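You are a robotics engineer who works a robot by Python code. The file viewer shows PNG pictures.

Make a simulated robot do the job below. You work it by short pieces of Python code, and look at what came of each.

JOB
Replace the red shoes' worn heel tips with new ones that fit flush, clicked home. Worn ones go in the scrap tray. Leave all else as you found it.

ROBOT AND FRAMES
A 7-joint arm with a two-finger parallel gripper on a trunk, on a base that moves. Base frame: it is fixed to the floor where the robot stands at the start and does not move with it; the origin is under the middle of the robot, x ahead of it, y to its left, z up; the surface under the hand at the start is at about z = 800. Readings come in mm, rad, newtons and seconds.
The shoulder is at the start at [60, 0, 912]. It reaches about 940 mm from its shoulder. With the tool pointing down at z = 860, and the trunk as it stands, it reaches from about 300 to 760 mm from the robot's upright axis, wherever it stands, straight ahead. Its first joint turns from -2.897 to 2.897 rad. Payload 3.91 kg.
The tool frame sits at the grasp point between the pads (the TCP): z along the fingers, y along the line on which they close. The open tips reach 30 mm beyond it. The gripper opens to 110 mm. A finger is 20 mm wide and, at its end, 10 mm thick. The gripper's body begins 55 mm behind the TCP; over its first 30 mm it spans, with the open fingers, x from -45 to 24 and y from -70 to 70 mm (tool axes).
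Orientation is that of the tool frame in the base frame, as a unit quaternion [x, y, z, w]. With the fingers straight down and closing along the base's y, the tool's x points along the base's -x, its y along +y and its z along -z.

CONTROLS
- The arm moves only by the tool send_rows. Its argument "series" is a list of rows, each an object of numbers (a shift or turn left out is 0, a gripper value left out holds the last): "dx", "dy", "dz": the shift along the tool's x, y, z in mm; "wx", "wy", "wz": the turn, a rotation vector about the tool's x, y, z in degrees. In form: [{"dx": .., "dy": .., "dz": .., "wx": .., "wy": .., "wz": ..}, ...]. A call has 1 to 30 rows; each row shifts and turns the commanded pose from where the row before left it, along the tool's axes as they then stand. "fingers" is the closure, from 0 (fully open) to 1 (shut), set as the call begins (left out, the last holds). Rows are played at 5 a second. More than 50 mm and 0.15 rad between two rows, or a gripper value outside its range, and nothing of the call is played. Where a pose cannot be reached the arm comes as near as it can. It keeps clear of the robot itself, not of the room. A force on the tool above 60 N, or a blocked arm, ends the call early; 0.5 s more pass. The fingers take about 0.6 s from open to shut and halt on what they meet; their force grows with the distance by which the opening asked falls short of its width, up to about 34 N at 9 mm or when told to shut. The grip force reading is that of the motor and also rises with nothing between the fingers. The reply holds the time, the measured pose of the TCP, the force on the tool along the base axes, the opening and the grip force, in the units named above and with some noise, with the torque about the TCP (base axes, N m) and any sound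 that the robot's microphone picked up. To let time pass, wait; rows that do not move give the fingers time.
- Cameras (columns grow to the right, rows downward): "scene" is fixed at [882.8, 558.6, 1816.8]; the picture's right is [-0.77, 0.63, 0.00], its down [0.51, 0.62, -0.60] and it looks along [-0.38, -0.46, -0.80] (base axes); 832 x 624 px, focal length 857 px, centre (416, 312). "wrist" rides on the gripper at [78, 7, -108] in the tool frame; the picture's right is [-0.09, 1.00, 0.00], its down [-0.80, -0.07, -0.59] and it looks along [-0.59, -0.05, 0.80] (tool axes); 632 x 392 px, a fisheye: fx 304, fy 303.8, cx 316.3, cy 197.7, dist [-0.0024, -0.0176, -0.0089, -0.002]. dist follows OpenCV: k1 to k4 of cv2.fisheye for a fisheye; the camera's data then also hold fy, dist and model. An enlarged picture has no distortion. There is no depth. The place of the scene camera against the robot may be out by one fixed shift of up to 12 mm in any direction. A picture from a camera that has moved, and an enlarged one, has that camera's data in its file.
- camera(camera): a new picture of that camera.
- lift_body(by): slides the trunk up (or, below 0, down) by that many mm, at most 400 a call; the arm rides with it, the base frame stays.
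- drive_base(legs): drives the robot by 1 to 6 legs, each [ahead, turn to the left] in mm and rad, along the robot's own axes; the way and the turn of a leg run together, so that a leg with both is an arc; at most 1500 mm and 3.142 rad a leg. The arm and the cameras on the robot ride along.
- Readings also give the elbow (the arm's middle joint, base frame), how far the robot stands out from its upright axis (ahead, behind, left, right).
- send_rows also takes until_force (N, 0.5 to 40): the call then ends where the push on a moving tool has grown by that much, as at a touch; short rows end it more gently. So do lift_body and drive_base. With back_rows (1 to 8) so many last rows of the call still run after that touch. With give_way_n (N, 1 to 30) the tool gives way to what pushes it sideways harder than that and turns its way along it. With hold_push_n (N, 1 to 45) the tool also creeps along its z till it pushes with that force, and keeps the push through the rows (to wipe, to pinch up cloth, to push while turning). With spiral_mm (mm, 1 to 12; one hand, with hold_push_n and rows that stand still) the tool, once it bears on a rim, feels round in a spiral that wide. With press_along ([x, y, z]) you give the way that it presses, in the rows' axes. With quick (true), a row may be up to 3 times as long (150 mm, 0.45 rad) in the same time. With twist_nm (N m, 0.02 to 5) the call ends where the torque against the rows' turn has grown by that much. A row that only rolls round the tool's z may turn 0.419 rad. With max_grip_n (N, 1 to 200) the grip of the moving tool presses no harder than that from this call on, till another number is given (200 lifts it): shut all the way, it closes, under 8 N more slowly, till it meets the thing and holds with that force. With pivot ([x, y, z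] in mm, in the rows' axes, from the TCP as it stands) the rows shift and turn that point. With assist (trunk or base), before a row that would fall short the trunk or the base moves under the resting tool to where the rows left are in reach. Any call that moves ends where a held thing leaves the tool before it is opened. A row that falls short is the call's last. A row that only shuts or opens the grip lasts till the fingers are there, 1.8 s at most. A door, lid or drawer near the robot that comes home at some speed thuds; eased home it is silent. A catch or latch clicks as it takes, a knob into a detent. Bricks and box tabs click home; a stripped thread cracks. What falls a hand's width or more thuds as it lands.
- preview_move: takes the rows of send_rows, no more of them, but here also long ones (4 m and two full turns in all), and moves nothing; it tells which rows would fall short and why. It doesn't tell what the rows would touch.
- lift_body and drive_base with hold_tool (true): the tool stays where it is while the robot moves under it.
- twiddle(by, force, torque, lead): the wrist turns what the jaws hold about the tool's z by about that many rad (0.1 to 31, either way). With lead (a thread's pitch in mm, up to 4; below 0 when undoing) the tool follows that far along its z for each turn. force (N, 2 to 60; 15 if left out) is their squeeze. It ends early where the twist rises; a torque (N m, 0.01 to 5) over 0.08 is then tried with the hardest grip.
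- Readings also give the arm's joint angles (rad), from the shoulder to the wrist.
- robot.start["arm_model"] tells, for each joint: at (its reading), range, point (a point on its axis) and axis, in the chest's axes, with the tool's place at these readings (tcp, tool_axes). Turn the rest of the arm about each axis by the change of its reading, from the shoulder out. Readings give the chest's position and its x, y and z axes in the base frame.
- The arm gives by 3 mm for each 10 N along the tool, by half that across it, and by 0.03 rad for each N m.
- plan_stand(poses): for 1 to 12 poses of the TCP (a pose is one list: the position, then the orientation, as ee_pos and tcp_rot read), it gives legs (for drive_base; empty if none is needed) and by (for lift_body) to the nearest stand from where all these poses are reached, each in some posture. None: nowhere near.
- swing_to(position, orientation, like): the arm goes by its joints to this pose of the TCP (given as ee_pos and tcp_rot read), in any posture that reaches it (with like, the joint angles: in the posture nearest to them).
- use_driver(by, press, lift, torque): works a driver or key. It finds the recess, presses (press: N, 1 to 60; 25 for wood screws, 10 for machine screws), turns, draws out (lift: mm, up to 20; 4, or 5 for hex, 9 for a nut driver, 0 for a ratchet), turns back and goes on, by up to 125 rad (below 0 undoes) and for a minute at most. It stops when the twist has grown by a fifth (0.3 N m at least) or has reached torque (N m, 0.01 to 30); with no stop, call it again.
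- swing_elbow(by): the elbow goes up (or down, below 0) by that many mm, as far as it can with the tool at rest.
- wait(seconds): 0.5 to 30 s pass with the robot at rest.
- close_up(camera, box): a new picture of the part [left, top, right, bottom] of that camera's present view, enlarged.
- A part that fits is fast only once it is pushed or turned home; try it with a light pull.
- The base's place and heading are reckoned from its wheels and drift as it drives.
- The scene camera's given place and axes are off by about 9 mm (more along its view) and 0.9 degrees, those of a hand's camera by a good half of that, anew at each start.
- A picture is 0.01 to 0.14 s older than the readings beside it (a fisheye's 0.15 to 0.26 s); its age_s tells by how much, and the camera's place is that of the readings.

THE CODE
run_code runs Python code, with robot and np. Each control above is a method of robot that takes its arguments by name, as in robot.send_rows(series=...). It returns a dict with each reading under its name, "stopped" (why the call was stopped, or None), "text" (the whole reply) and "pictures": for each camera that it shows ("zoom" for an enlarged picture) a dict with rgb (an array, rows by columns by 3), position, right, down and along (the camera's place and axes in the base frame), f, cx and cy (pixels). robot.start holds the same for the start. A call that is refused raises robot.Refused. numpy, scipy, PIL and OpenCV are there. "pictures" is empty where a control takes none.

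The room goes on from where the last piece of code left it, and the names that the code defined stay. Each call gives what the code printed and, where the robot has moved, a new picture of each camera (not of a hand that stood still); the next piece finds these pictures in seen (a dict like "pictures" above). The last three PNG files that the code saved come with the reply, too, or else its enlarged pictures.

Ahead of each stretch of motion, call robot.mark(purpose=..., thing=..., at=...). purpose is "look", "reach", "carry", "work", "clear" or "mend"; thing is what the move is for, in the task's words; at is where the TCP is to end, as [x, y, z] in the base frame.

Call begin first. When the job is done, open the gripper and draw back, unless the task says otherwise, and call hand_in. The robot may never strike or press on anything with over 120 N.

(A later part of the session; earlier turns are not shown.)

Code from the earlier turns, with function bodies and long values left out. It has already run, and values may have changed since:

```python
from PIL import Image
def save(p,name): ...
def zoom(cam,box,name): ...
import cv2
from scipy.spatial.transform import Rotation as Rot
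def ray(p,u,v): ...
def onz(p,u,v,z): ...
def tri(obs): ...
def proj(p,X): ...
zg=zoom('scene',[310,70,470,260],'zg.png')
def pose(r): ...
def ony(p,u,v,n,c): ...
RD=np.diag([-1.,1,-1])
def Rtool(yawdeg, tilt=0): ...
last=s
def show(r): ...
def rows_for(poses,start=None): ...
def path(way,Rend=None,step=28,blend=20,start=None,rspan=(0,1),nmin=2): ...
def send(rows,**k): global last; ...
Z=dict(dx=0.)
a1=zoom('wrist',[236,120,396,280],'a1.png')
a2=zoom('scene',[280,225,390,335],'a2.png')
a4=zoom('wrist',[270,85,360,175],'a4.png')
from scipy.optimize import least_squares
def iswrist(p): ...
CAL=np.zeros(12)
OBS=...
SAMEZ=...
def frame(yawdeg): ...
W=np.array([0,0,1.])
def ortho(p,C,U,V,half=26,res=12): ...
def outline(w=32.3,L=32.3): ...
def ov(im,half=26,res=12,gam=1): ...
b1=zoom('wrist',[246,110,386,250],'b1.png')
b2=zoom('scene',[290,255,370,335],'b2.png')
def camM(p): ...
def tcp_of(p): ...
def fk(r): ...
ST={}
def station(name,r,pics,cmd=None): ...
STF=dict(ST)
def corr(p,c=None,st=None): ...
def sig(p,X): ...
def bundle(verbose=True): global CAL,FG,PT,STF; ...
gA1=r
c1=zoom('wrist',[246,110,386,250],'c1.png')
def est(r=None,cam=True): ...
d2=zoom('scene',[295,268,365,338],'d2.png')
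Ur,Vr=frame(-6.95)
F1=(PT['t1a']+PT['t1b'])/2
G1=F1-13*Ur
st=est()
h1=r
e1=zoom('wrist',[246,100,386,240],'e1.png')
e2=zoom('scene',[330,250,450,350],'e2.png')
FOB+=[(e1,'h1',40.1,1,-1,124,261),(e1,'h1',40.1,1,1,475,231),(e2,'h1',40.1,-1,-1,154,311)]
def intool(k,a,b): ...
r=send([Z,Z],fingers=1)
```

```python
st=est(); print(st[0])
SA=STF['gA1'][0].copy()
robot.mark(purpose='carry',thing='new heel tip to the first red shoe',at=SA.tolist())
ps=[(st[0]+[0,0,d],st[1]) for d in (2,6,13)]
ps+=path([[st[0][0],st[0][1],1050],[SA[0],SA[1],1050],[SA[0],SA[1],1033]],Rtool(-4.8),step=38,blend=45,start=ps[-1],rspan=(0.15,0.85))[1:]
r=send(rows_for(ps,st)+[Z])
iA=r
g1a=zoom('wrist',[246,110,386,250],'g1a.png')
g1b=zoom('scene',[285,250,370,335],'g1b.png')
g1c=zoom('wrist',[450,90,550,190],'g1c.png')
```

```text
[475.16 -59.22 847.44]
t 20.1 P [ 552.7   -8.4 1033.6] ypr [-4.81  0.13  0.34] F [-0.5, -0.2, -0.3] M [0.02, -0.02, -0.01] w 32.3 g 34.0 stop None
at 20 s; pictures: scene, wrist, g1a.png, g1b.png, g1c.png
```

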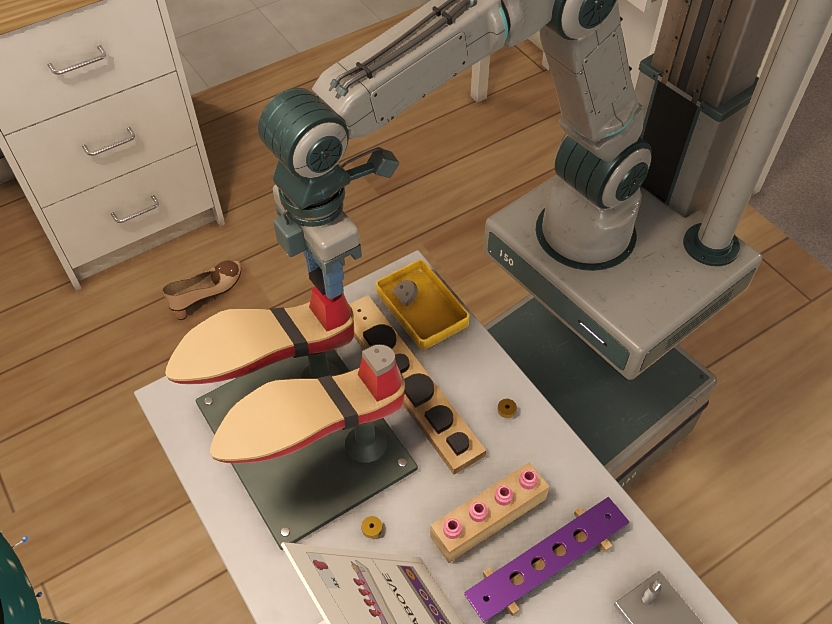

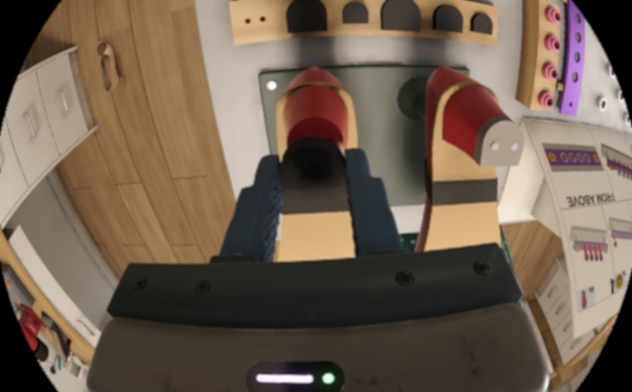

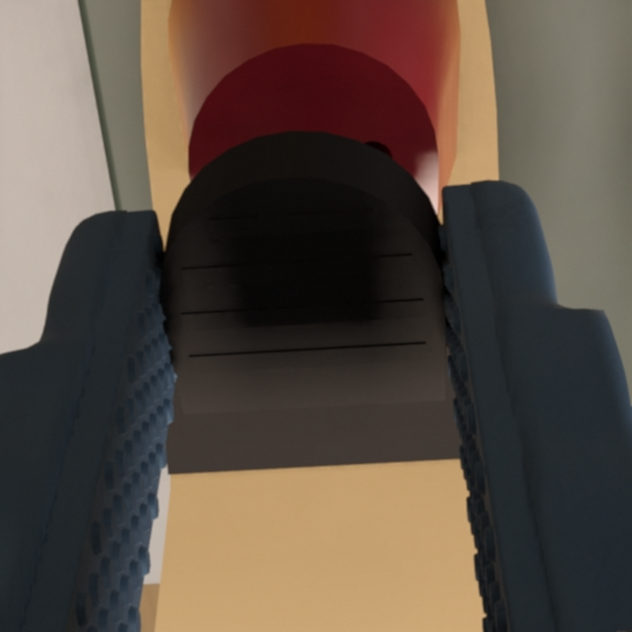

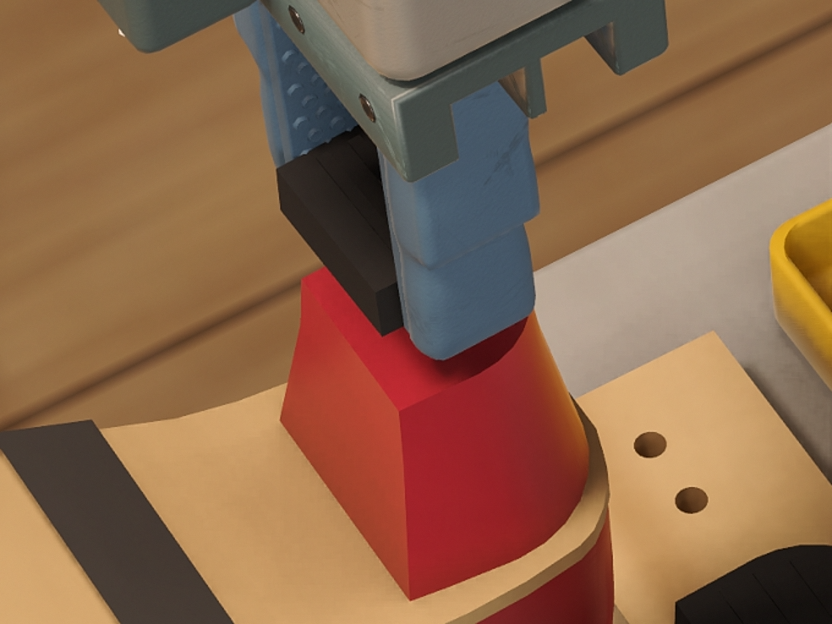

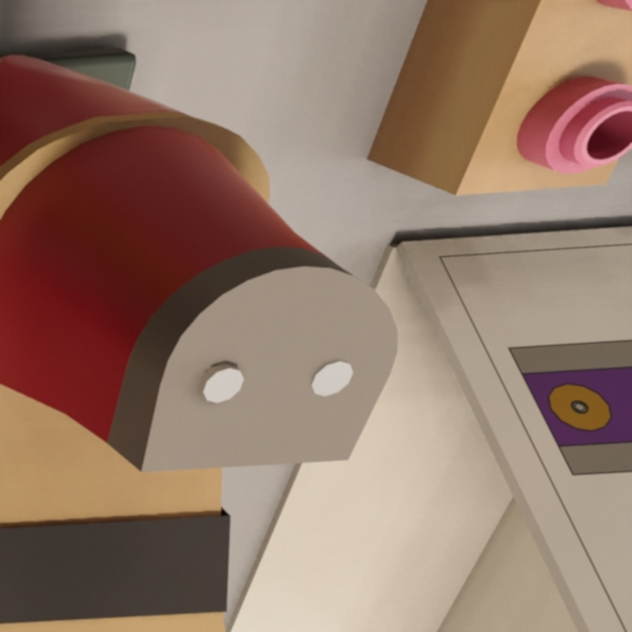

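```python
station('iA',iA,[g1a,g1c])
for n,uv in [('Ba',(141,471)),('Bb',(348,459)),('Bn1',(223,384.5)),('Bn2',(332.5,378.5)),('Ba_',(108,440))]: OBS[n].append((g1c,*uv))
OBS['strapA']=[(a1,197,331),(b1,171,562),(c1,164,568),(g1a,169,474)]
OBS['Na']=[(g1a,184,413),(g1b,276,170)]; OBS['Nb']=[(g1a,444,400),(g1b,376,291)]
bundle()
intool('iA','Aa','Ab'); intool('iA','Na','Nb')
print(PT['Na'],PT['Nb'],PT['Aa'],PT['Ab'], (PT['Aa']+PT['Ab']-PT['Na']-PT['Nb'])/2)
P,R=STF['iA']; print(onz(corr(g1a),315,44,984.8)-(PT['Aa']+PT['Ab'])/2, onz(corr(a4),308,154,984.8)-(PT['Aa']+PT['Ab'])/2)
```

```text
cal [ 2.25 -3.15 -2.17  0.15 -0.3   0.15  5.42 -6.43  6.67 -0.41 -0.11  0.1
 -0.46  0.84 -0.  ] 
sd [0.41 0.46 0.63 0.15 0.14 0.1  2.31 2.2  3.36 0.12 0.12 0.14 0.1  0.15
 0.3 ] rms 0.6684937667714091 [(np.str_('iA'), np.float64(4.8)), (np.str_('iA'), np.float64(3.6)), (('strapA', 169, 474), np.float64(-3.2)), (('hA', 231, 225), np.float64(2.3))]
s [ 449.66  -32.17 1052.16] [ 0.35  0.   -0.09] [-0.03 -0.03 -0.04]
hA [ 558.27  -10.12 1047.07] [-0.76  0.23 -0.49] [-6.45 -0.11  0.04]
gA [ 552.66  -10.01 1017.19] [0.19 0.01 0.07] [-6.42 -0.09  0.  ]
h1 [474.16 -59.21 864.85] [-0.55 -0.27 -0.12] [-6.92 -0.18  0.11]
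gA1 [ 552.73   -8.98 1015.78] [-0.26  0.11 -0.38] [-6.43 -0.1   0.09]
iA [ 554.36   -9.43 1036.89] [ 1.78 -0.08  2.42] [-4.97  0.06  0.29]
Aa Ab [565.96 -10.57 995.54] 31.92 -6.29
Ba Bb [578.86 108.5  995.54] 31.77 -6.17
t1a t1b [488.47 -60.74 828.15] 31.9 -6.99
t5a t5b [513.12 142.49 828.15] 31.71 -6.78
rack0 rack1 [464.32  67.   817.5 ] 299.06 -6.88
Aa Ba [570.68  33.14 995.53] 119.84 -6.2
t1a t5a [498.89  25.08 828.13] 204.81 -6.93
iA front mid in tool [-11.69  -0.34  41.34] angle 1.3182536594534175
iA front mid in tool [-13.48  -0.26  20.19] angle -0.26650241798650715
[ 566.45  -26.63 1015.88] [ 569.06    5.13 1017.48] [564.21 -26.43 995.55] [567.71   5.3  995.52] [ -1.8    0.18 -21.15]
[-30.91   6.   -10.74] [-30.85   5.19 -10.74]
at 20 s; pictures: none, as the robot has not moved
```

```python
g2a=zoom('wrist',[236,60,396,220],'g2a.png')
g2b=zoom('scene',[285,250,370,335],'g2b.png')
g2c=zoom('wrist',[450,90,550,190],'g2c.png')
print(tcp_of(g1a)[0],tcp_of(g2a)[0],fk(iA)[0],iA['ee_pos'],g1a['age_s'],g2a['age_s'])
for a,b in ((g1b,g2b),(g1c,g2c)):
    print(cv2.phaseCorrelate(a['rgb'].mean(2)[100:480,100:480],b['rgb'].mean(2)[100:480,100:480]))
```

```text
[ 551.66   -8.99 1034.74] [ 551.66   -8.99 1034.74] [ 554.29  -10.67 1034.75] [552.7, -8.4, 1033.6] 0.2 0.2
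((-0.009194931592020339, -0.006806525648414663), 0.9708432673575723)
((0.0006756709789783599, 0.004698675694612575), 0.9804303918320643)
at 20 s; pictures: g2a.png, g2b.png, g2c.png
```

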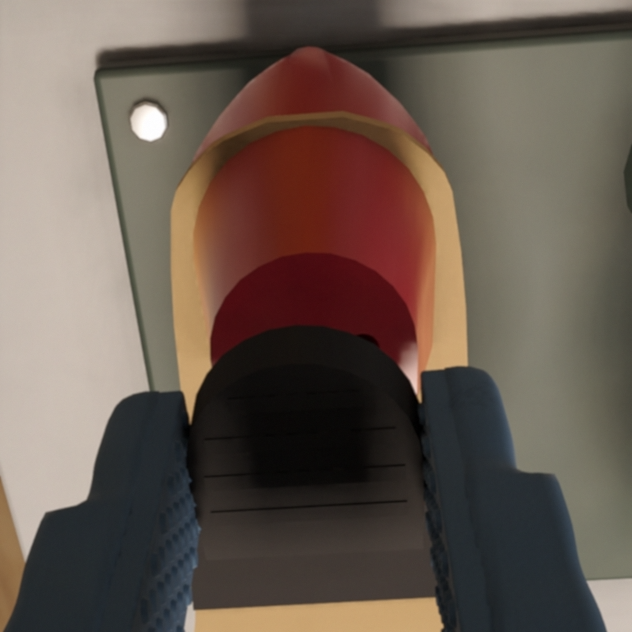

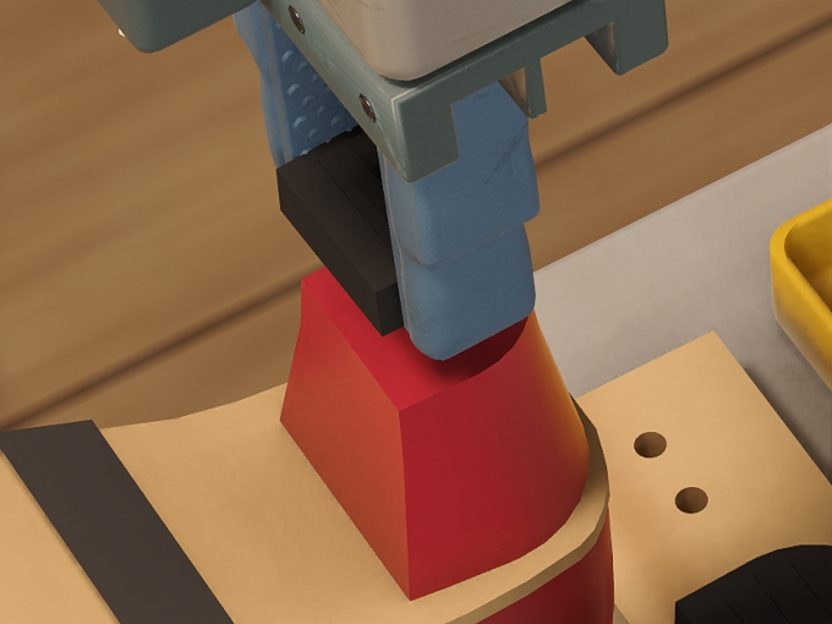

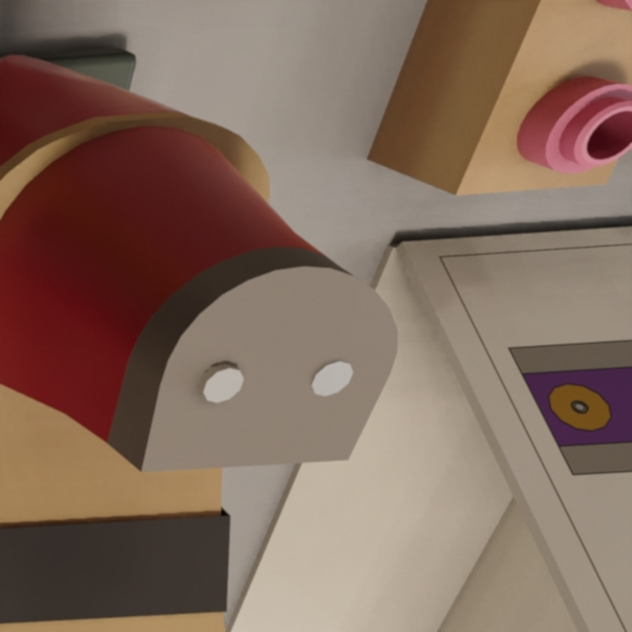

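```python
g2a['st']='iA'
OBS['strapA']=[(a1,197,331),(b1,171,562)]
OBS['screwA'].append((g2a,149,121))
SAMEZ.append(['Na','Nb'])
TOB={'sc1':[(zg,'s',410,417),(a2,'hA',303,195),(b2,'gA',358,153),(e2,'h1',226,281),(g1b,'iA',367,107)],
     'sc2':[(zg,'s',373,384),(a2,'hA',250,125),(b2,'gA',287,59),(e2,'h1',178,215),(g1b,'iA',296,19)]}
TP={'sc1':np.array([-24,45,-62.]),'sc2':np.array([-24,25,-62.])}
def bundle(verbose=True):
    global CAL,PT,STF,FG,TP
    for k in ST: STF.setdefault(k,ST[k])
    names=list(OBS); tn=list(TOB); X0=np.array([PT[n] if n in PT else tri([(corr(p),u,v) for p,u,v in OBS[n]])[0] for n in names]+[TP[n] for n in tn]); sn=list(ST); m=15+6*len(sn)
    def sts(x): return {k:(ST[k][0]+d[:3],Rot.from_rotvec(d[3:],degrees=True).as_matrix()@ST[k][1]) for k,d in zip(sn,x[15:m].reshape(-1,6))}
    lab=[]
    def res(x):
        c=x[:12]; g=x[12:15]; X=dict(zip(names+tn,x[m:].reshape(-1,3))); o=[]; st=sts(x); cache={}; lab.clear()
        def cc(p):
            if id(p) not in cache: cache[id(p)]=corr(p,c,st)
            return cache[id(p)]
        for n in names:
            for p,u,v in OBS[n]: o+=list((proj(cc(p),X[n])[0]-(u,v))/sig(p,X[n])); lab.extend([(n,u,v)]*2)
        for n in tn:
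            for p,k,u,v in TOB[n]:
                Y=st[k][0]+st[k][1]@X[n]; o+=list((proj(cc(p),Y)[0]-(u,v))/sig(p,Y)); lab.extend([(n,k,u,v)]*2)
        for p,k,w,sx,sy,u,v in FOB:
            P,R=st[k]; Y=P+R@np.array([sx*(10+g[0]),sy*(w/2+g[1]),30+g[2]])
            o+=list((proj(cc(p),Y)[0]-(u,v))/sig(p,Y)/1.5); lab.extend([(k,u,v)]*2)
        for grp in SAMEZ:
            zz=np.array([X[n][2] for n in grp]); o+=list((zz-zz.mean())/0.15); lab.extend(grp)
        o+=list(c/np.array([3,3,3,.35,.35,.35,6,6,9,.55,.55,.55]))+list(g/np.array([.7,1,.3])); lab.extend(['cal']*15)
        o+=list((x[15:m].reshape(-1,6)/[.6,.6,.6,.08,.08,.08]).ravel()); lab.extend([k for k in sn for _ in range(6)])
        return np.array(o)
    f=least_squares(res,np.r_[CAL,0,0,0,np.zeros(m-15),X0.ravel()],loss='soft_l1',f_scale=2,max_nfev=15)
    CAL=f.x[:12]; FG=f.x[12:15]; A=dict(zip(names+tn,f.x[m:].reshape(-1,3))); PT={n:A[n] for n in names}; TP={n:A[n] for n in tn}; STF=sts(f.x)
    print('cal',f.x[:15],'rms',np.sqrt(np.mean(f.fun**2)),[(lab[i],round(float(f.fun[i]),1)) for i in np.argsort(-np.abs(f.fun))[:5]])
    for k in sn: print(k,STF[k][0],STF[k][0]-ST[k][0],Rot.from_matrix(STF[k][1]@RD).as_euler('ZYX',degrees=True))
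    for a,b in [('Aa','Ab'),('Ba','Bb'),('t5a','t5b'),('rack0','rack1'),('Aa','Ba')]:
        d=PT[b]-PT[a]; print(a,b,(PT[a]+PT[b])/2,round(np.linalg.norm(d),2),round(np.degrees(np.arctan2(-d[0],d[1])),2))
bundle()
intool('iA','Aa','Ab'); intool('iA','Na','Nb'); print(TP)
print(PT['Na'],PT['Nb'],PT['Aa'],PT['Ab'], (PT['Aa']+PT['Ab']-PT['Na']-PT['Nb'])/2)
def crop(p,box,name,k=4,gam=0.5):
    im=(255*(p['rgb'][box[1]:box[3],box[0]:box[2]]/255.)**gam).astype(np.uint8)
    Image.fromarray(cv2.resize(im,None,fx=k,fy=k,interpolation=cv2.INTER_CUBIC)).save(name)
crop(g1b,(250,130,470,430),'k1.png',k=3)
crop(g1a,(150,280,470,490),'k2.png',k=3)
```

```text
cal [ 2.46 -3.01 -2.33  0.2  -0.37  0.12  4.94 -6.36  6.3  -0.4  -0.09  0.09
 -0.45  0.87 -0.  ] rms 0.6558122038091087 [('iA', 3.6), ('iA', 3.4), (('screwA', 149, 121), -2.8), (('Na', 276, 170), -2.3), (('hA', 231, 225), 2.0)]
s [ 449.77  -32.   1052.21] [ 0.47  0.17 -0.03] [-0.02 -0.03 -0.02]
hA [ 558.32  -10.32 1046.94] [-0.71  0.03 -0.62] [-6.43 -0.12  0.13]
gA [ 552.57  -10.08 1017.13] [ 0.11 -0.06  0.01] [-6.4  -0.13 -0.05]
h1 [474.06 -59.29 864.89] [-0.65 -0.36 -0.08] [-6.94 -0.17  0.16]
gA1 [ 552.65   -9.11 1015.74] [-0.35 -0.01 -0.42] [-6.45 -0.1   0.08]
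iA [ 554.65   -9.11 1036.65] [2.06 0.24 2.18] [-4.98  0.1   0.17]
Aa Ab [565.96 -10.68 995.42] 31.95 -6.28
Ba Bb [578.85 108.46 995.43] 31.74 -6.15
t5a t5b [512.99 142.52 828.05] 31.73 -6.77
rack0 rack1 [464.18  67.01 817.4 ] 299.2 -6.87
Aa Ba [570.68  33.06 995.42] 119.95 -6.19
iA front mid in tool [-11.48  -0.7   41.2 ] angle 1.2994516637085538
iA front mid in tool [-13.22  -0.26  19.71] angle 0.14991994948599857
{'sc1': array([-23.97,  46.81, -65.8 ]), 'sc2': array([-23.93,  26.16, -65.62])}
[ 566.35  -26.18 1016.72] [ 569.17    5.27 1017.12] [564.21 -26.57 995.44] [567.71   5.2  995.41] [ -1.8   -0.23 -21.49]
at 20 s; pictures: k1.png, k2.png
```

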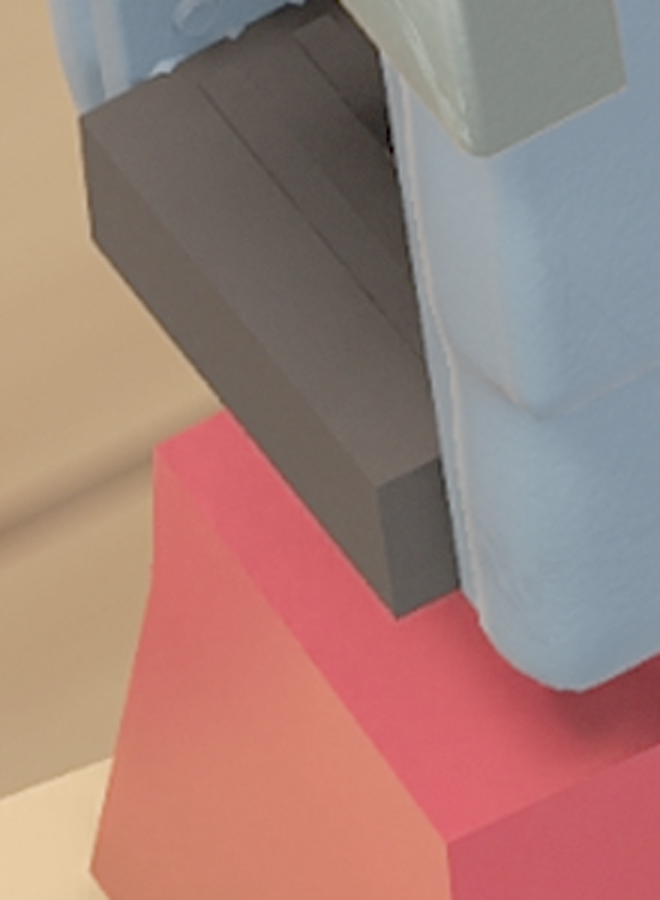

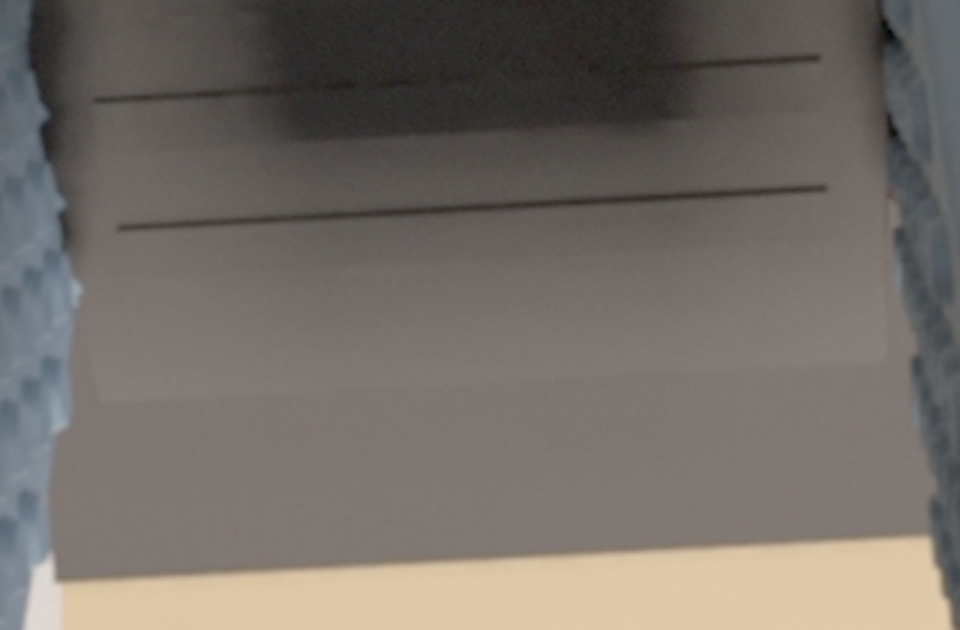

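```python
SAMEZ.pop()
OBS['Na']=[(g1a,183.3,414.3),(g1b,276.7,169)]; OBS['Nb']=[(g1a,445,400),(g1b,376,292)]
bundle()
# tip model in its own frame: origin front top middle, axes u (toward toe), v, up
Ur,Vr=frame(-6.9); F1=(PT['t1a']+PT['t1b'])/2; Mr=np.stack([Ur,Vr,W],1)
GR=[Mr.T@(onz(corr(e1),*uv,F1[2])-F1) for uv in [(205,337),(420,320),(198,296),(418,279),(199,254),(407,237)]]
print(np.array(GR))
U,V=frame(-6.22); MA=np.stack([U,V,W],1); FA=(PT['Aa']+PT['Ab'])/2
TH=FA[2]-PT['Ba_'][2]
BC=[MA.T@(onz(corr(d2),*uv,FA[2]-TH)-FA) for uv in [(256,179),(373,338),(380,171.5),(437.5,249)]]; print(np.array(BC))
hw=15.95
def fit_tip(obs,F0,M0):
    def res(x):
        M=M0@Rot.from_rotvec(x[3:],degrees=True).as_matrix(); o=[]
        for p,m,uv in obs:
            X=F0+M0@x[:3]+M@np.array(m); o+=list((proj(corr(p),X)[0]-uv)/sig(p,X))
        return np.r_[o,x[3:]/3]
    f=least_squares(res,np.zeros(6)); sd=np.sqrt(np.diag(np.linalg.inv(f.jac.T@f.jac)))
    M=M0@Rot.from_rotvec(f.x[3:],degrees=True).as_matrix(); F=F0+M0@f.x[:3]
    print('offset uvz',f.x[:3],'roll,pitch,yaw',f.x[3:],'sd',sd,'rms',np.sqrt(np.mean(f.fun**2)))
    print('pin ends',[M0.T@(F+M@np.array([-14.4,sg*8,-20])-F0)-[-14.4,sg*8,-11] for sg in (-1,1)])
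    return F,M
obs=[(g1a,(0,-hw,0),(183.3,414.3)),(g1a,(0,hw,0),(445,400)),(g1b,(0,-hw,0),(276.7,169)),(g1b,(0,hw,0),(376,292)),(g1b,BC[0],(281,209.3)),(g1b,BC[1],(383,336))]
obs+=[(g1a,m,uv) for m,uv in zip(GR,[(189.3,356),(425.7,342.7),(181.3,313.5),(423.3,299.2),(182,268.5),(412,254)])]
Fn,Mn=fit_tip(obs,FA,MA)
# back apex of the lower rim, as a check on pitch
ap=Mr.T@(onz(corr(e1),303,129,F1[2]-TH)-F1); print(ap,proj(corr(g1a),Fn+Mn@ap),'seen (302,131)')
```

```text
cal [ 2.4  -3.03 -2.34  0.19 -0.35  0.12  4.91 -6.67  6.09 -0.42 -0.08  0.07
 -0.45  0.87  0.  ] rms 0.6178864820257953 [('iA', 3.5), ('iA', 3.3), (('screwA', 149, 121), -3.2), (('hA', 231, 225), 2.0), ('iA', -2.0)]
s [ 449.76  -32.03 1052.2 ] [ 0.46  0.14 -0.05] [-0.01 -0.02 -0.02]
hA [ 558.32  -10.34 1046.95] [-0.71  0.02 -0.6 ] [-6.42 -0.11  0.13]
gA [ 552.58  -10.08 1017.14] [ 0.11 -0.06  0.02] [-6.4  -0.13 -0.06]
h1 [474.08 -59.25 864.89] [-0.64 -0.32 -0.08] [-6.94 -0.17  0.16]
gA1 [ 552.65   -9.11 1015.75] [-0.34 -0.02 -0.41] [-6.45 -0.1   0.08]
iA [ 554.58   -9.1  1036.54] [1.99 0.26 2.07] [-5.02  0.09  0.2 ]
Aa Ab [565.96 -10.69 995.45] 31.95 -6.27
Ba Bb [578.83 108.47 995.47] 31.74 -6.16
t5a t5b [512.95 142.58 828.08] 31.73 -6.76
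rack0 rack1 [464.15  67.06 817.42] 299.21 -6.85
Aa Ba [570.67  33.06 995.45] 119.96 -6.18
[[ -8.32 -14.04   0.  ]
 [ -8.25  14.     0.  ]
 [-14.48 -14.03   0.  ]
 [-14.29  14.04   0.  ]
 [-20.43 -13.01   0.  ]
 [-20.33  12.97   0.  ]]
[[  0.27 -16.38 -10.84]
 [  0.23  16.25 -10.84]
 [-14.68  -8.18 -10.84]
 [-14.64   7.83 -10.84]]
offset uvz [ 1.71  0.44 21.44] roll,pitch,yaw [ 1.85 -0.11  1.24] sd [0.07 0.07 0.14 0.35 0.54 0.21] rms 0.38324777298665946
pin ends [array([ 1.91,  0.78, 12.16]), array([ 1.57,  0.77, 12.68])]
[-31.04   1.02 -10.84] [[299.58 131.77]] seen (302,131)
at 20 s; pictures: none, as the robot has not moved
```

```python
P,R=STF['iA']
D=MA@Mn.T; Rt=D@R; Pt=FA+D@(P-Fn)
print(Pt,Rot.from_matrix(Rt@RD).as_euler('ZYX',degrees=True))
r=send(rows_for(path([Pt+[0,0,11.5]],Rt,step=6,start=(P,R),nmin=3),(P,R))+[Z])
iA2=r
j1=zoom('wrist',[236,60,396,220],'j1.png')
j2=zoom('scene',[285,250,370,335],'j2.png')
j3=zoom('wrist',[450,90,550,190],'j3.png')
```

```text
[ 552.98   -8.44 1015.11] [-6.26  0.22 -1.65]
t 21.0 P [ 553.2   -9.9 1025.7] ypr [-5.85  0.03 -1.72] F [1.0, 1.2, 3.3] M [0.03, -0.06, -0.02] w 32.3 g 33.7 stop None
at 21 s; pictures: scene, wrist, j1.png, j2.png, j3.png
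```

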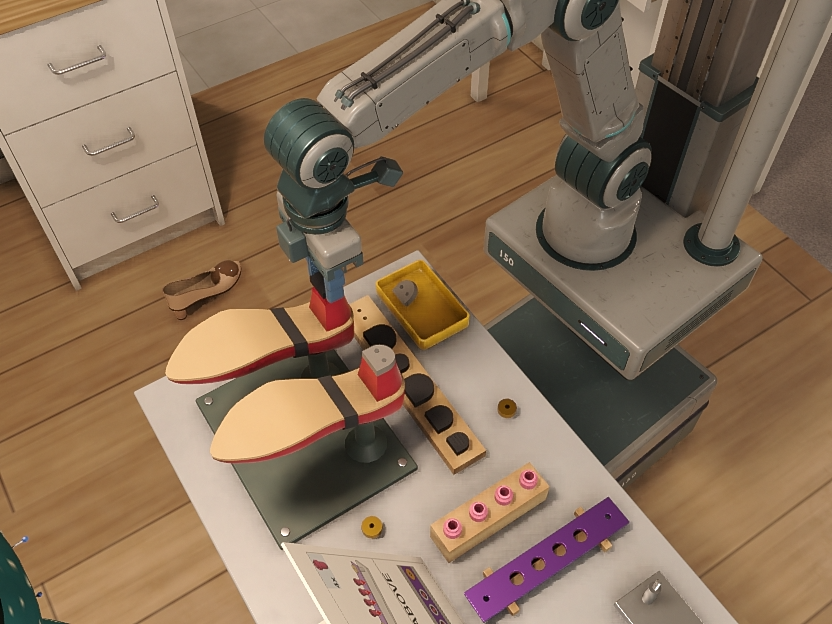

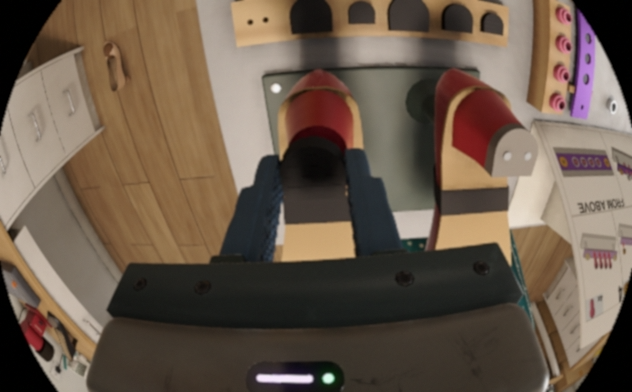

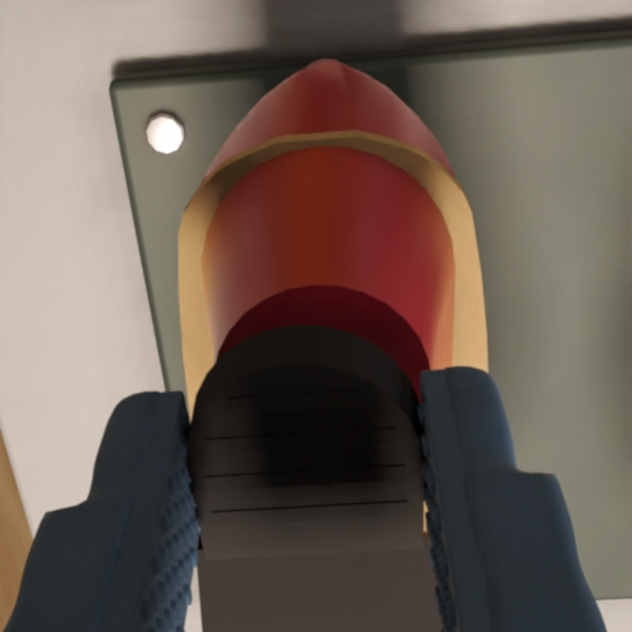

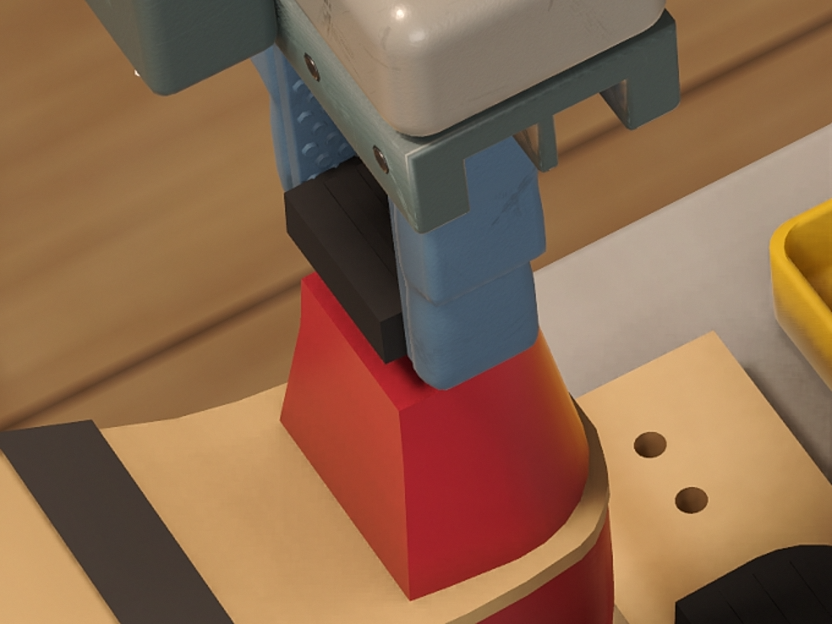

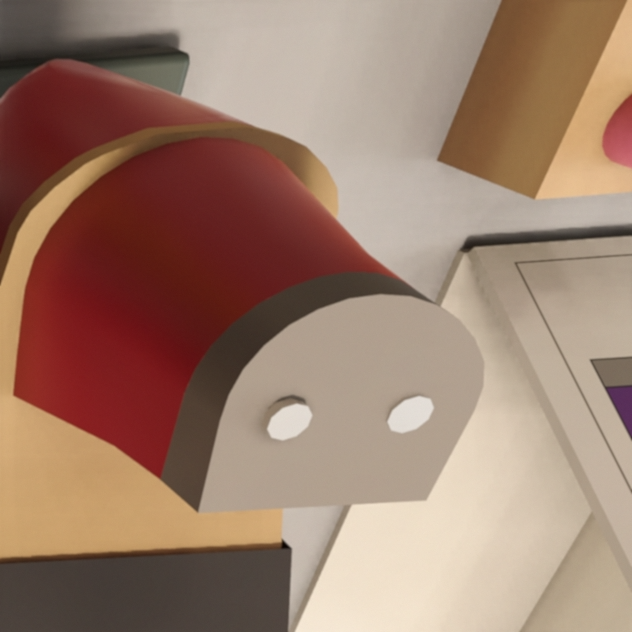

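```python
station('iA2',iA2,[j1,j3])
for n,uv in [('Ba',(198,512)),('Bb',(426,499)),('Bn1',(289.5,421.5)),('Bn2',(411,414.5)),('Ba_',(160,477))]: OBS[n].append((j3,*uv))
OBS['screwA'].append((j1,165,134))
TOB['sc1'].append((j2,'iA2',380.5,159)); TOB['sc2'].append((j2,'iA2',311.5,66))
bundle()
P,R=STF['iA']; tF=R.T@(Fn-P); tM=R.T@Mn
P,R=STF['iA2']; F2=P+R@tF; M2=R@tM
print(MA.T@(F2-FA),Rot.from_matrix(MA.T@M2).as_rotvec(degrees=True))
for m,uv in [((0,-hw,0),(284,194)),((0,hw,0),(381,321)),(BC[0],(287,233)),(BC[1],(386,364))]: print(proj(corr(j2),F2+M2@np.array(m)),uv)
print('pin ends',[MA.T@(F2+M2@np.array([-14.4,sg*8,-20])-FA)-[-14.4,sg*8,-11] for sg in (-1,1)])
```

```text
cal [ 2.26 -2.97 -2.3   0.21 -0.31  0.15  5.37 -6.29  6.58 -0.39 -0.11  0.04
 -0.46  0.87 -0.  ] rms 0.6399771158304441 [(('screwA', 149, 121), -4.7), ('iA', 3.2), ('iA', 3.2), (('hA', 231, 225), 2.0), (('sc2', 'hA', 250, 125), 1.7)]
s [ 449.73  -32.16 1052.2 ] [ 0.43  0.01 -0.05] [ 0.01 -0.02 -0.06]
hA [ 558.22  -10.34 1046.88] [-0.81  0.01 -0.68] [-6.4  -0.12  0.08]
gA [ 552.5   -10.1  1017.04] [ 0.03 -0.08 -0.08] [-6.4  -0.13 -0.07]
h1 [474.03 -59.34 864.91] [-0.69 -0.41 -0.06] [-6.94 -0.17  0.15]
gA1 [ 552.55   -9.13 1015.68] [-0.44 -0.04 -0.48] [-6.45 -0.1   0.08]
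iA [ 554.52   -9.13 1036.41] [1.93 0.22 1.95] [-4.96  0.09  0.18]
iA2 [ 553.23   -9.65 1026.48] [0.32 0.29 0.21] [-5.92 -0.01 -1.6 ]
Aa Ab [565.85 -10.72 995.37] 31.95 -6.26
Ba Bb [578.64 108.44 995.39] 31.7 -6.14
t5a t5b [512.75 142.46 828.17] 31.72 -6.73
rack0 rack1 [464.01  66.94 817.53] 299.12 -6.82
Aa Ba [570.53  33.04 995.37] 119.97 -6.14
[ 0.52 -1.05 11.55] [ 0.07 -0.22  0.29]
[[285.29 194.22]] (284, 194)
[[381.38 322.75]] (381, 321)
[[289.1  234.29]] (287, 233)
[[386.84 365.15]] (386, 364)
pin ends [array([ 0.63, -1.1 ,  2.48]), array([ 0.55, -1.1 ,  2.5 ])]
at 21 s; pictures: none, as the robot has not moved
```

```python
def wrows(ds,R=None):
    R=pose(last)[1] if R is None else R
    return [dict(zip(('dx','dy','dz'),map(float,R.T@np.array(d,float)))) for d in ds]
robot.mark(purpose='work',thing='new heel tip into the first red shoe (press home)',at=Pt.tolist())
r=send(wrows([1.15*V-0.6*U]+[-1.5*W]*9),until_force=10)
j4=zoom('scene',[285,250,370,335],'j4.png')
j5=zoom('wrist',[246,110,386,250],'j5.png')
```

```text
t 22.7 P [ 553.    -9.4 1024.9] ypr [-5.96 -0.44 -1.81] F [0.2, 0.0, 1.1] M [-0.04, -0.03, -0.01] w 32.3 g 34.2 stop stopped in row 6: the force on the tool changed by as much as was asked; the commanded pose now lies on the row's line, as far along as the tool got
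    stopped in row 6: the force on the tool changed by as much as was asked; the commanded pose now lies on the row's line, as far along as the tool got
at 23 s; pictures: scene, wrist, j4.png, j5.png
```

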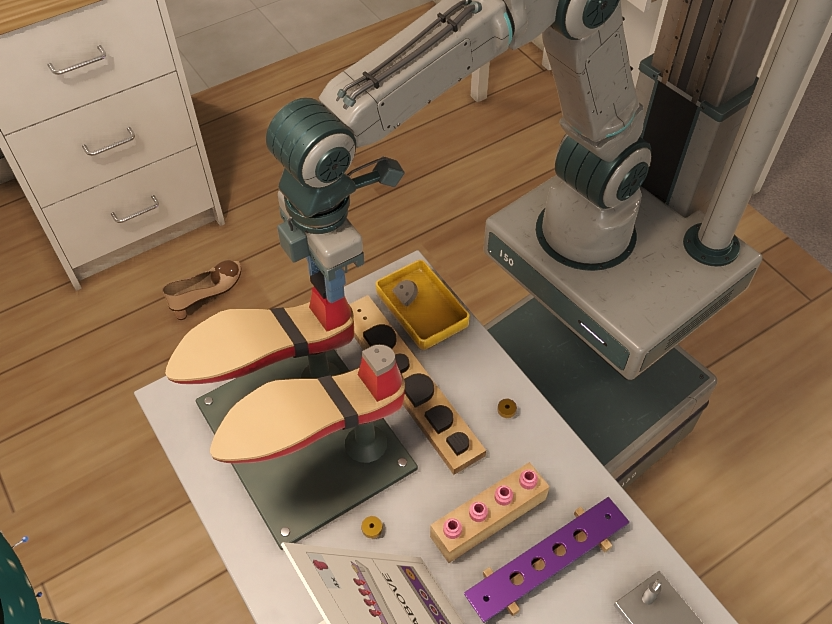

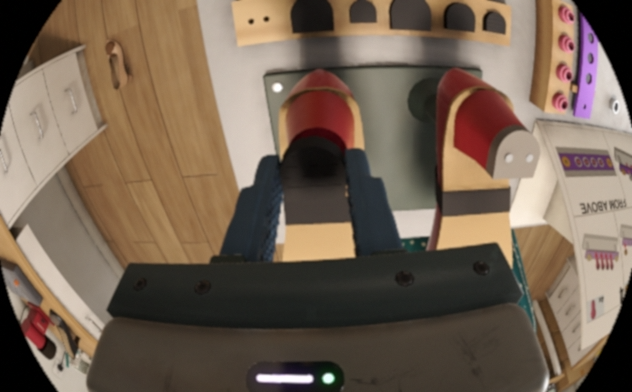

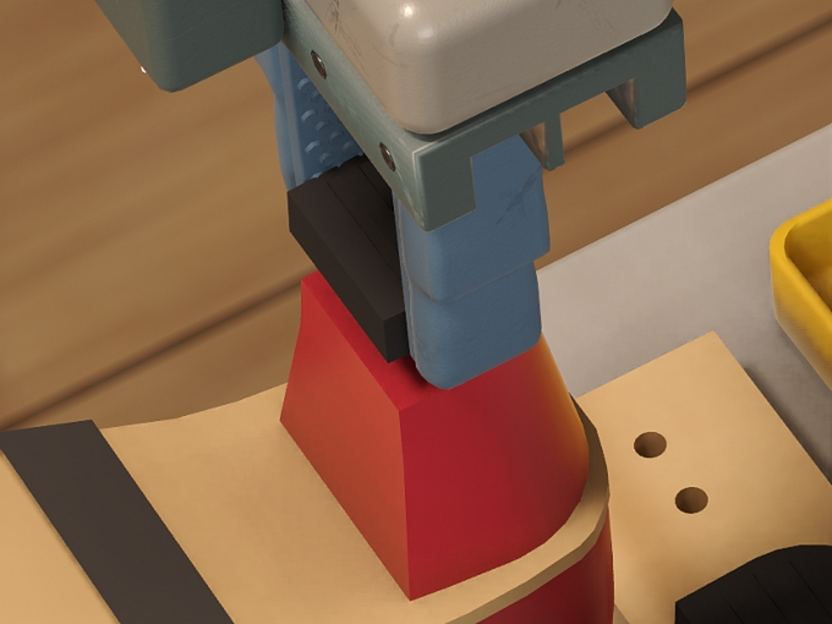

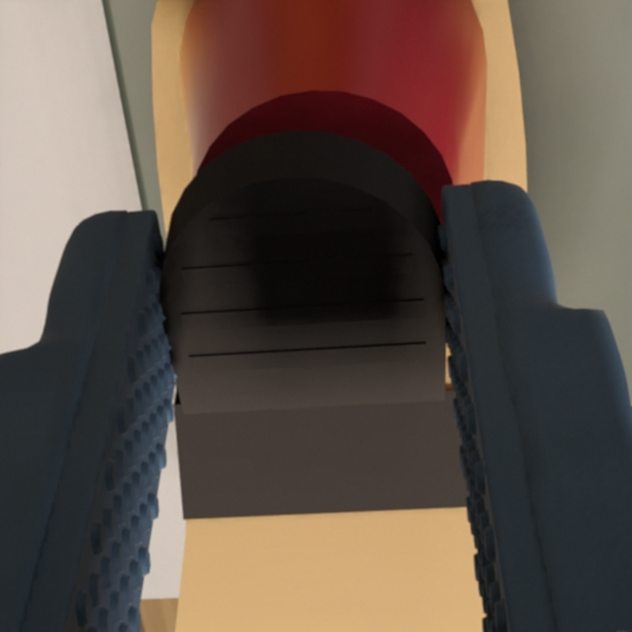

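```python
j6=zoom('wrist',[450,90,550,190],'j6.png'); j7=zoom('wrist',[236,60,396,220],'j7.png')
def track(pa,pb,u,v,h=22,sr=45):
    A=pa['rgb'].astype(np.float32);B=pb['rgb'].astype(np.float32); iu,iv=int(round(u)),int(round(v))
    T=A[iv-h:iv+h+1,iu-h:iu+h+1]; x0,y0=max(0,iu-h-sr),max(0,iv-h-sr); S=B[y0:iv+h+sr+1,x0:iu+h+sr+1]
    m=cv2.matchTemplate(S,T,cv2.TM_CCOEFF_NORMED); y,x=np.unravel_index(m.argmax(),m.shape)
    dx=.5*(m[y,x-1]-m[y,x+1])/(m[y,x-1]-2*m[y,x]+m[y,x+1]); dy=.5*(m[y-1,x]-m[y+1,x])/(m[y-1,x]-2*m[y,x]+m[y+1,x])
    return float(x0+x+dx+h+u-iu),float(y0+y+dy+h+v-iv)
station('iA3',last,[j5,j6,j7])
for n,uv in [('Ba',(198,512)),('Bb',(426,499)),('Bn1',(289.5,421.5)),('Bn2',(411,414.5)),('Ba_',(160,477))]: OBS[n].append((j6,*track(j3,j6,*uv)))
OBS['screwA'].append((j7,*track(j1,j7,165,134)))
TOB['sc1'].append((j4,'iA3',*track(j2,j4,380.5,159,h=14))); TOB['sc2'].append((j4,'iA3',*track(j2,j4,311.5,66,h=14)))
bundle()
FA=(PT['Aa']+PT['Ab'])/2
P,R=STF['iA3']; F2=P+R@tF; M2=R@tM
print(MA.T@(F2-FA),Rot.from_matrix(MA.T@M2).as_rotvec(degrees=True))
for m,uv in [((0,-hw,0),(284,194)),((0,hw,0),(381,321)),(BC[0],(287,233)),(BC[1],(386,364))]: print(proj(corr(j4),F2+M2@np.array(m)),track(j2,j4,*uv,h=10))
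print('pin ends',[MA.T@(F2+M2@np.array([-14.4,sg*8,-22])-FA)-[-14.4,sg*8,-11] for sg in (-1,1)])
# rack holes against the tip's former place
print([Mr.T@(onz(corr(j4),*uv,PT['rack0'][2])-(PT['t1a']+PT['t1b'])/2) for uv in [(650,444.5),(691.5,500)]],[MA.T@(onz(corr(d2),*uv,FA[2]-TH)-FA) for uv in [(380,171.5),(437.5,249)]])
```

```text
cal [ 2.31 -3.   -2.27  0.2  -0.32  0.14  5.71 -6.33  6.43 -0.4  -0.12  0.04
 -0.46  0.86  0.  ] rms 0.6423764192481771 [(('screwA', 149, 121), -4.8), ('iA', 3.5), ('iA', 3.2), (('hA', 231, 225), 2.1), (('sc2', 'hA', 250, 125), 1.8)]
s [ 449.68  -32.06 1052.29] [0.38 0.11 0.04] [ 0.02 -0.03 -0.05]
hA [ 558.22  -10.19 1047.03] [-0.81  0.16 -0.53] [-6.39 -0.11  0.08]
gA [ 552.52   -9.98 1017.14] [0.05 0.04 0.02] [-6.4  -0.13 -0.06]
h1 [474.04 -59.28 864.93] [-0.67 -0.35 -0.04] [-6.94 -0.17  0.15]
gA1 [ 552.61   -9.02 1015.73] [-0.39  0.08 -0.42] [-6.45 -0.1   0.08]
iA [ 554.53   -8.98 1036.55] [1.94 0.37 2.09] [-4.96  0.09  0.19]
iA2 [ 553.24   -9.5  1026.62] [0.33 0.44 0.34] [-5.91 -0.   -1.6 ]
iA3 [ 552.25   -9.93 1025.8 ] [-0.05 -1.09 -0.55] [-6.   -0.43 -1.81]
Aa Ab [565.86 -10.58 995.48] 31.94 -6.25
Ba Bb [578.63 108.59 995.49] 31.74 -6.14
t5a t5b [512.75 142.56 828.19] 31.72 -6.72
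rack0 rack1 [464.01  67.02 817.54] 299.15 -6.81
Aa Ba [570.53  33.18 995.48] 119.96 -6.13
[-0.18 -1.62 10.93] [-0.14 -0.65  0.21]
[[288.24 192.08]] (287.1721315532923, 192.79485720396042)
[[384.07 320.99]] (384.11704620718956, 319.9933387171477)
[[291.49 232.14]] (289.8427671343088, 232.16013012826443)
[[388.95 363.41]] (388.5347123146057, 363.14298720657825)
pin ends [array([ 0.1 , -1.72, -0.21]), array([ 0.04, -1.72, -0.25])]
[array([-14.37,  -7.93, -10.63]), array([-14.46,   8.1 , -10.63])] [array([-14.68,  -8.2 , -10.84]), array([-14.66,   7.81, -10.84])]
at 23 s; pictures: j6.png, j7.png
```

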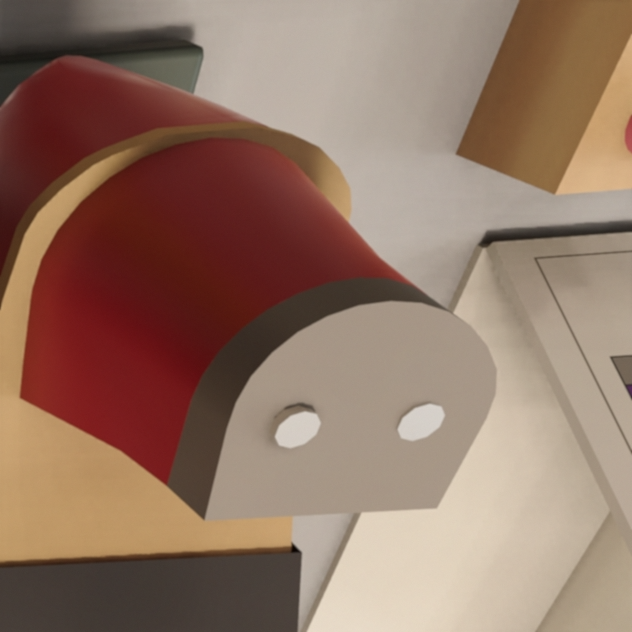

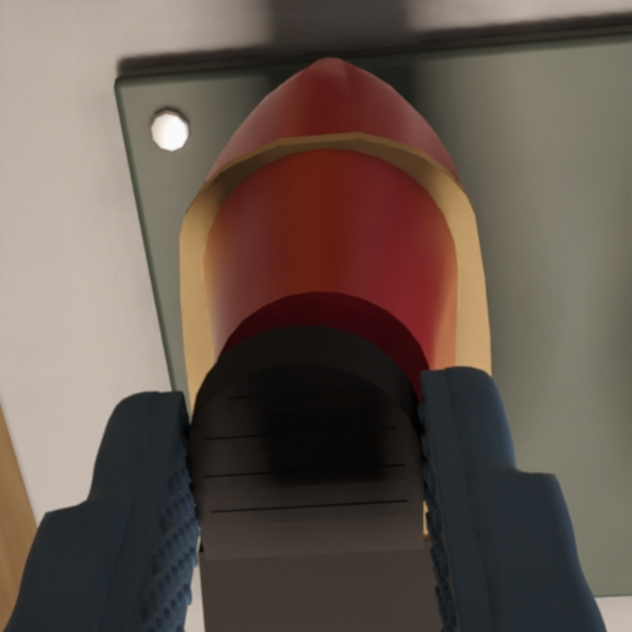

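```python
r=send(wrows([0.7*V+1.2*W,1.1*V-0.2*U])+[Z])
def look_A(name):
    k4=zoom('scene',[285,250,370,335],'k4.png'); k6=robot.close_up(camera='wrist',box=[450,90,550,190])['pictures']['zoom']; k7=zoom('wrist',[236,60,396,220],'k7.png')
    P0_,R0_=station(name,last,[k6,k7]); del ST[name]
    ob=[(k6,PT[n],track(j3,k6,*uv)) for n,uv in [('Ba',(198,512)),('Bb',(426,499)),('Bn1',(289.5,421.5)),('Bn2',(411,414.5)),('Ba_',(160,477))]]+[(k7,PT['screwA'],track(j1,k7,165,134))]
    tb=[(k4,TP['sc1'],track(j2,k4,380.5,159,h=14)),(k4,TP['sc2'],track(j2,k4,311.5,66,h=14))]
    return solve_station(name,P0_,R0_,ob,tb)
def solve_station(name,P0_,R0_,ob,tb):
    def res(x):
        P=P0_+x[:3];R=Rot.from_rotvec(x[3:],degrees=True).as_matrix()@R0_; st={name:(P,R)}; o=[]
        for p,X,uv in ob+[(p,P+R@t,uv) for p,t,uv in tb]: o+=list((proj(corr(p,None,st),X)[0]-uv)/sig(p,X))
        return np.r_[o,x/[1,1,1,.1,.1,.1]]
    f=least_squares(res,np.zeros(6),loss='soft_l1',f_scale=2); x=f.x
    STF[name]=(P0_+x[:3],Rot.from_rotvec(x[3:],degrees=True).as_matrix()@R0_); print(name,STF[name][0],x,'rms',np.sqrt(np.mean(f.fun**2)))
    return STF[name]
P,R=look_A('iA4'); F2=P+R@tF; M2=R@tM
print(MA.T@(F2-FA),Rot.from_matrix(MA.T@M2).as_rotvec(degrees=True))
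print('pin ends',[MA.T@(F2+M2@np.array([-14.4,sg*8,-22])-FA)-[-14.6,sg*8,-11] for sg in (-1,1)])
```

```text
t 23.3 P [ 550.6   -6.6 1027.1] ypr [-5.96  0.15 -1.61] F [1.2, 0.9, -0.9] M [0.01, 0.0, -0.03] w 32.3 g 33.5 stop None
iA4 [ 551.63   -7.53 1026.23] [ 0.32 -1.22 -0.88 -0.05 -0.14 -0.17] rms 0.750553759329266
[-1.19  0.75 11.27] [ 0.07 -0.26  0.11]
pin ends [array([-0.87,  0.75,  0.19]), array([-0.9 ,  0.75,  0.21])]
at 23 s; pictures: scene, wrist, k4.png, k7.png
```

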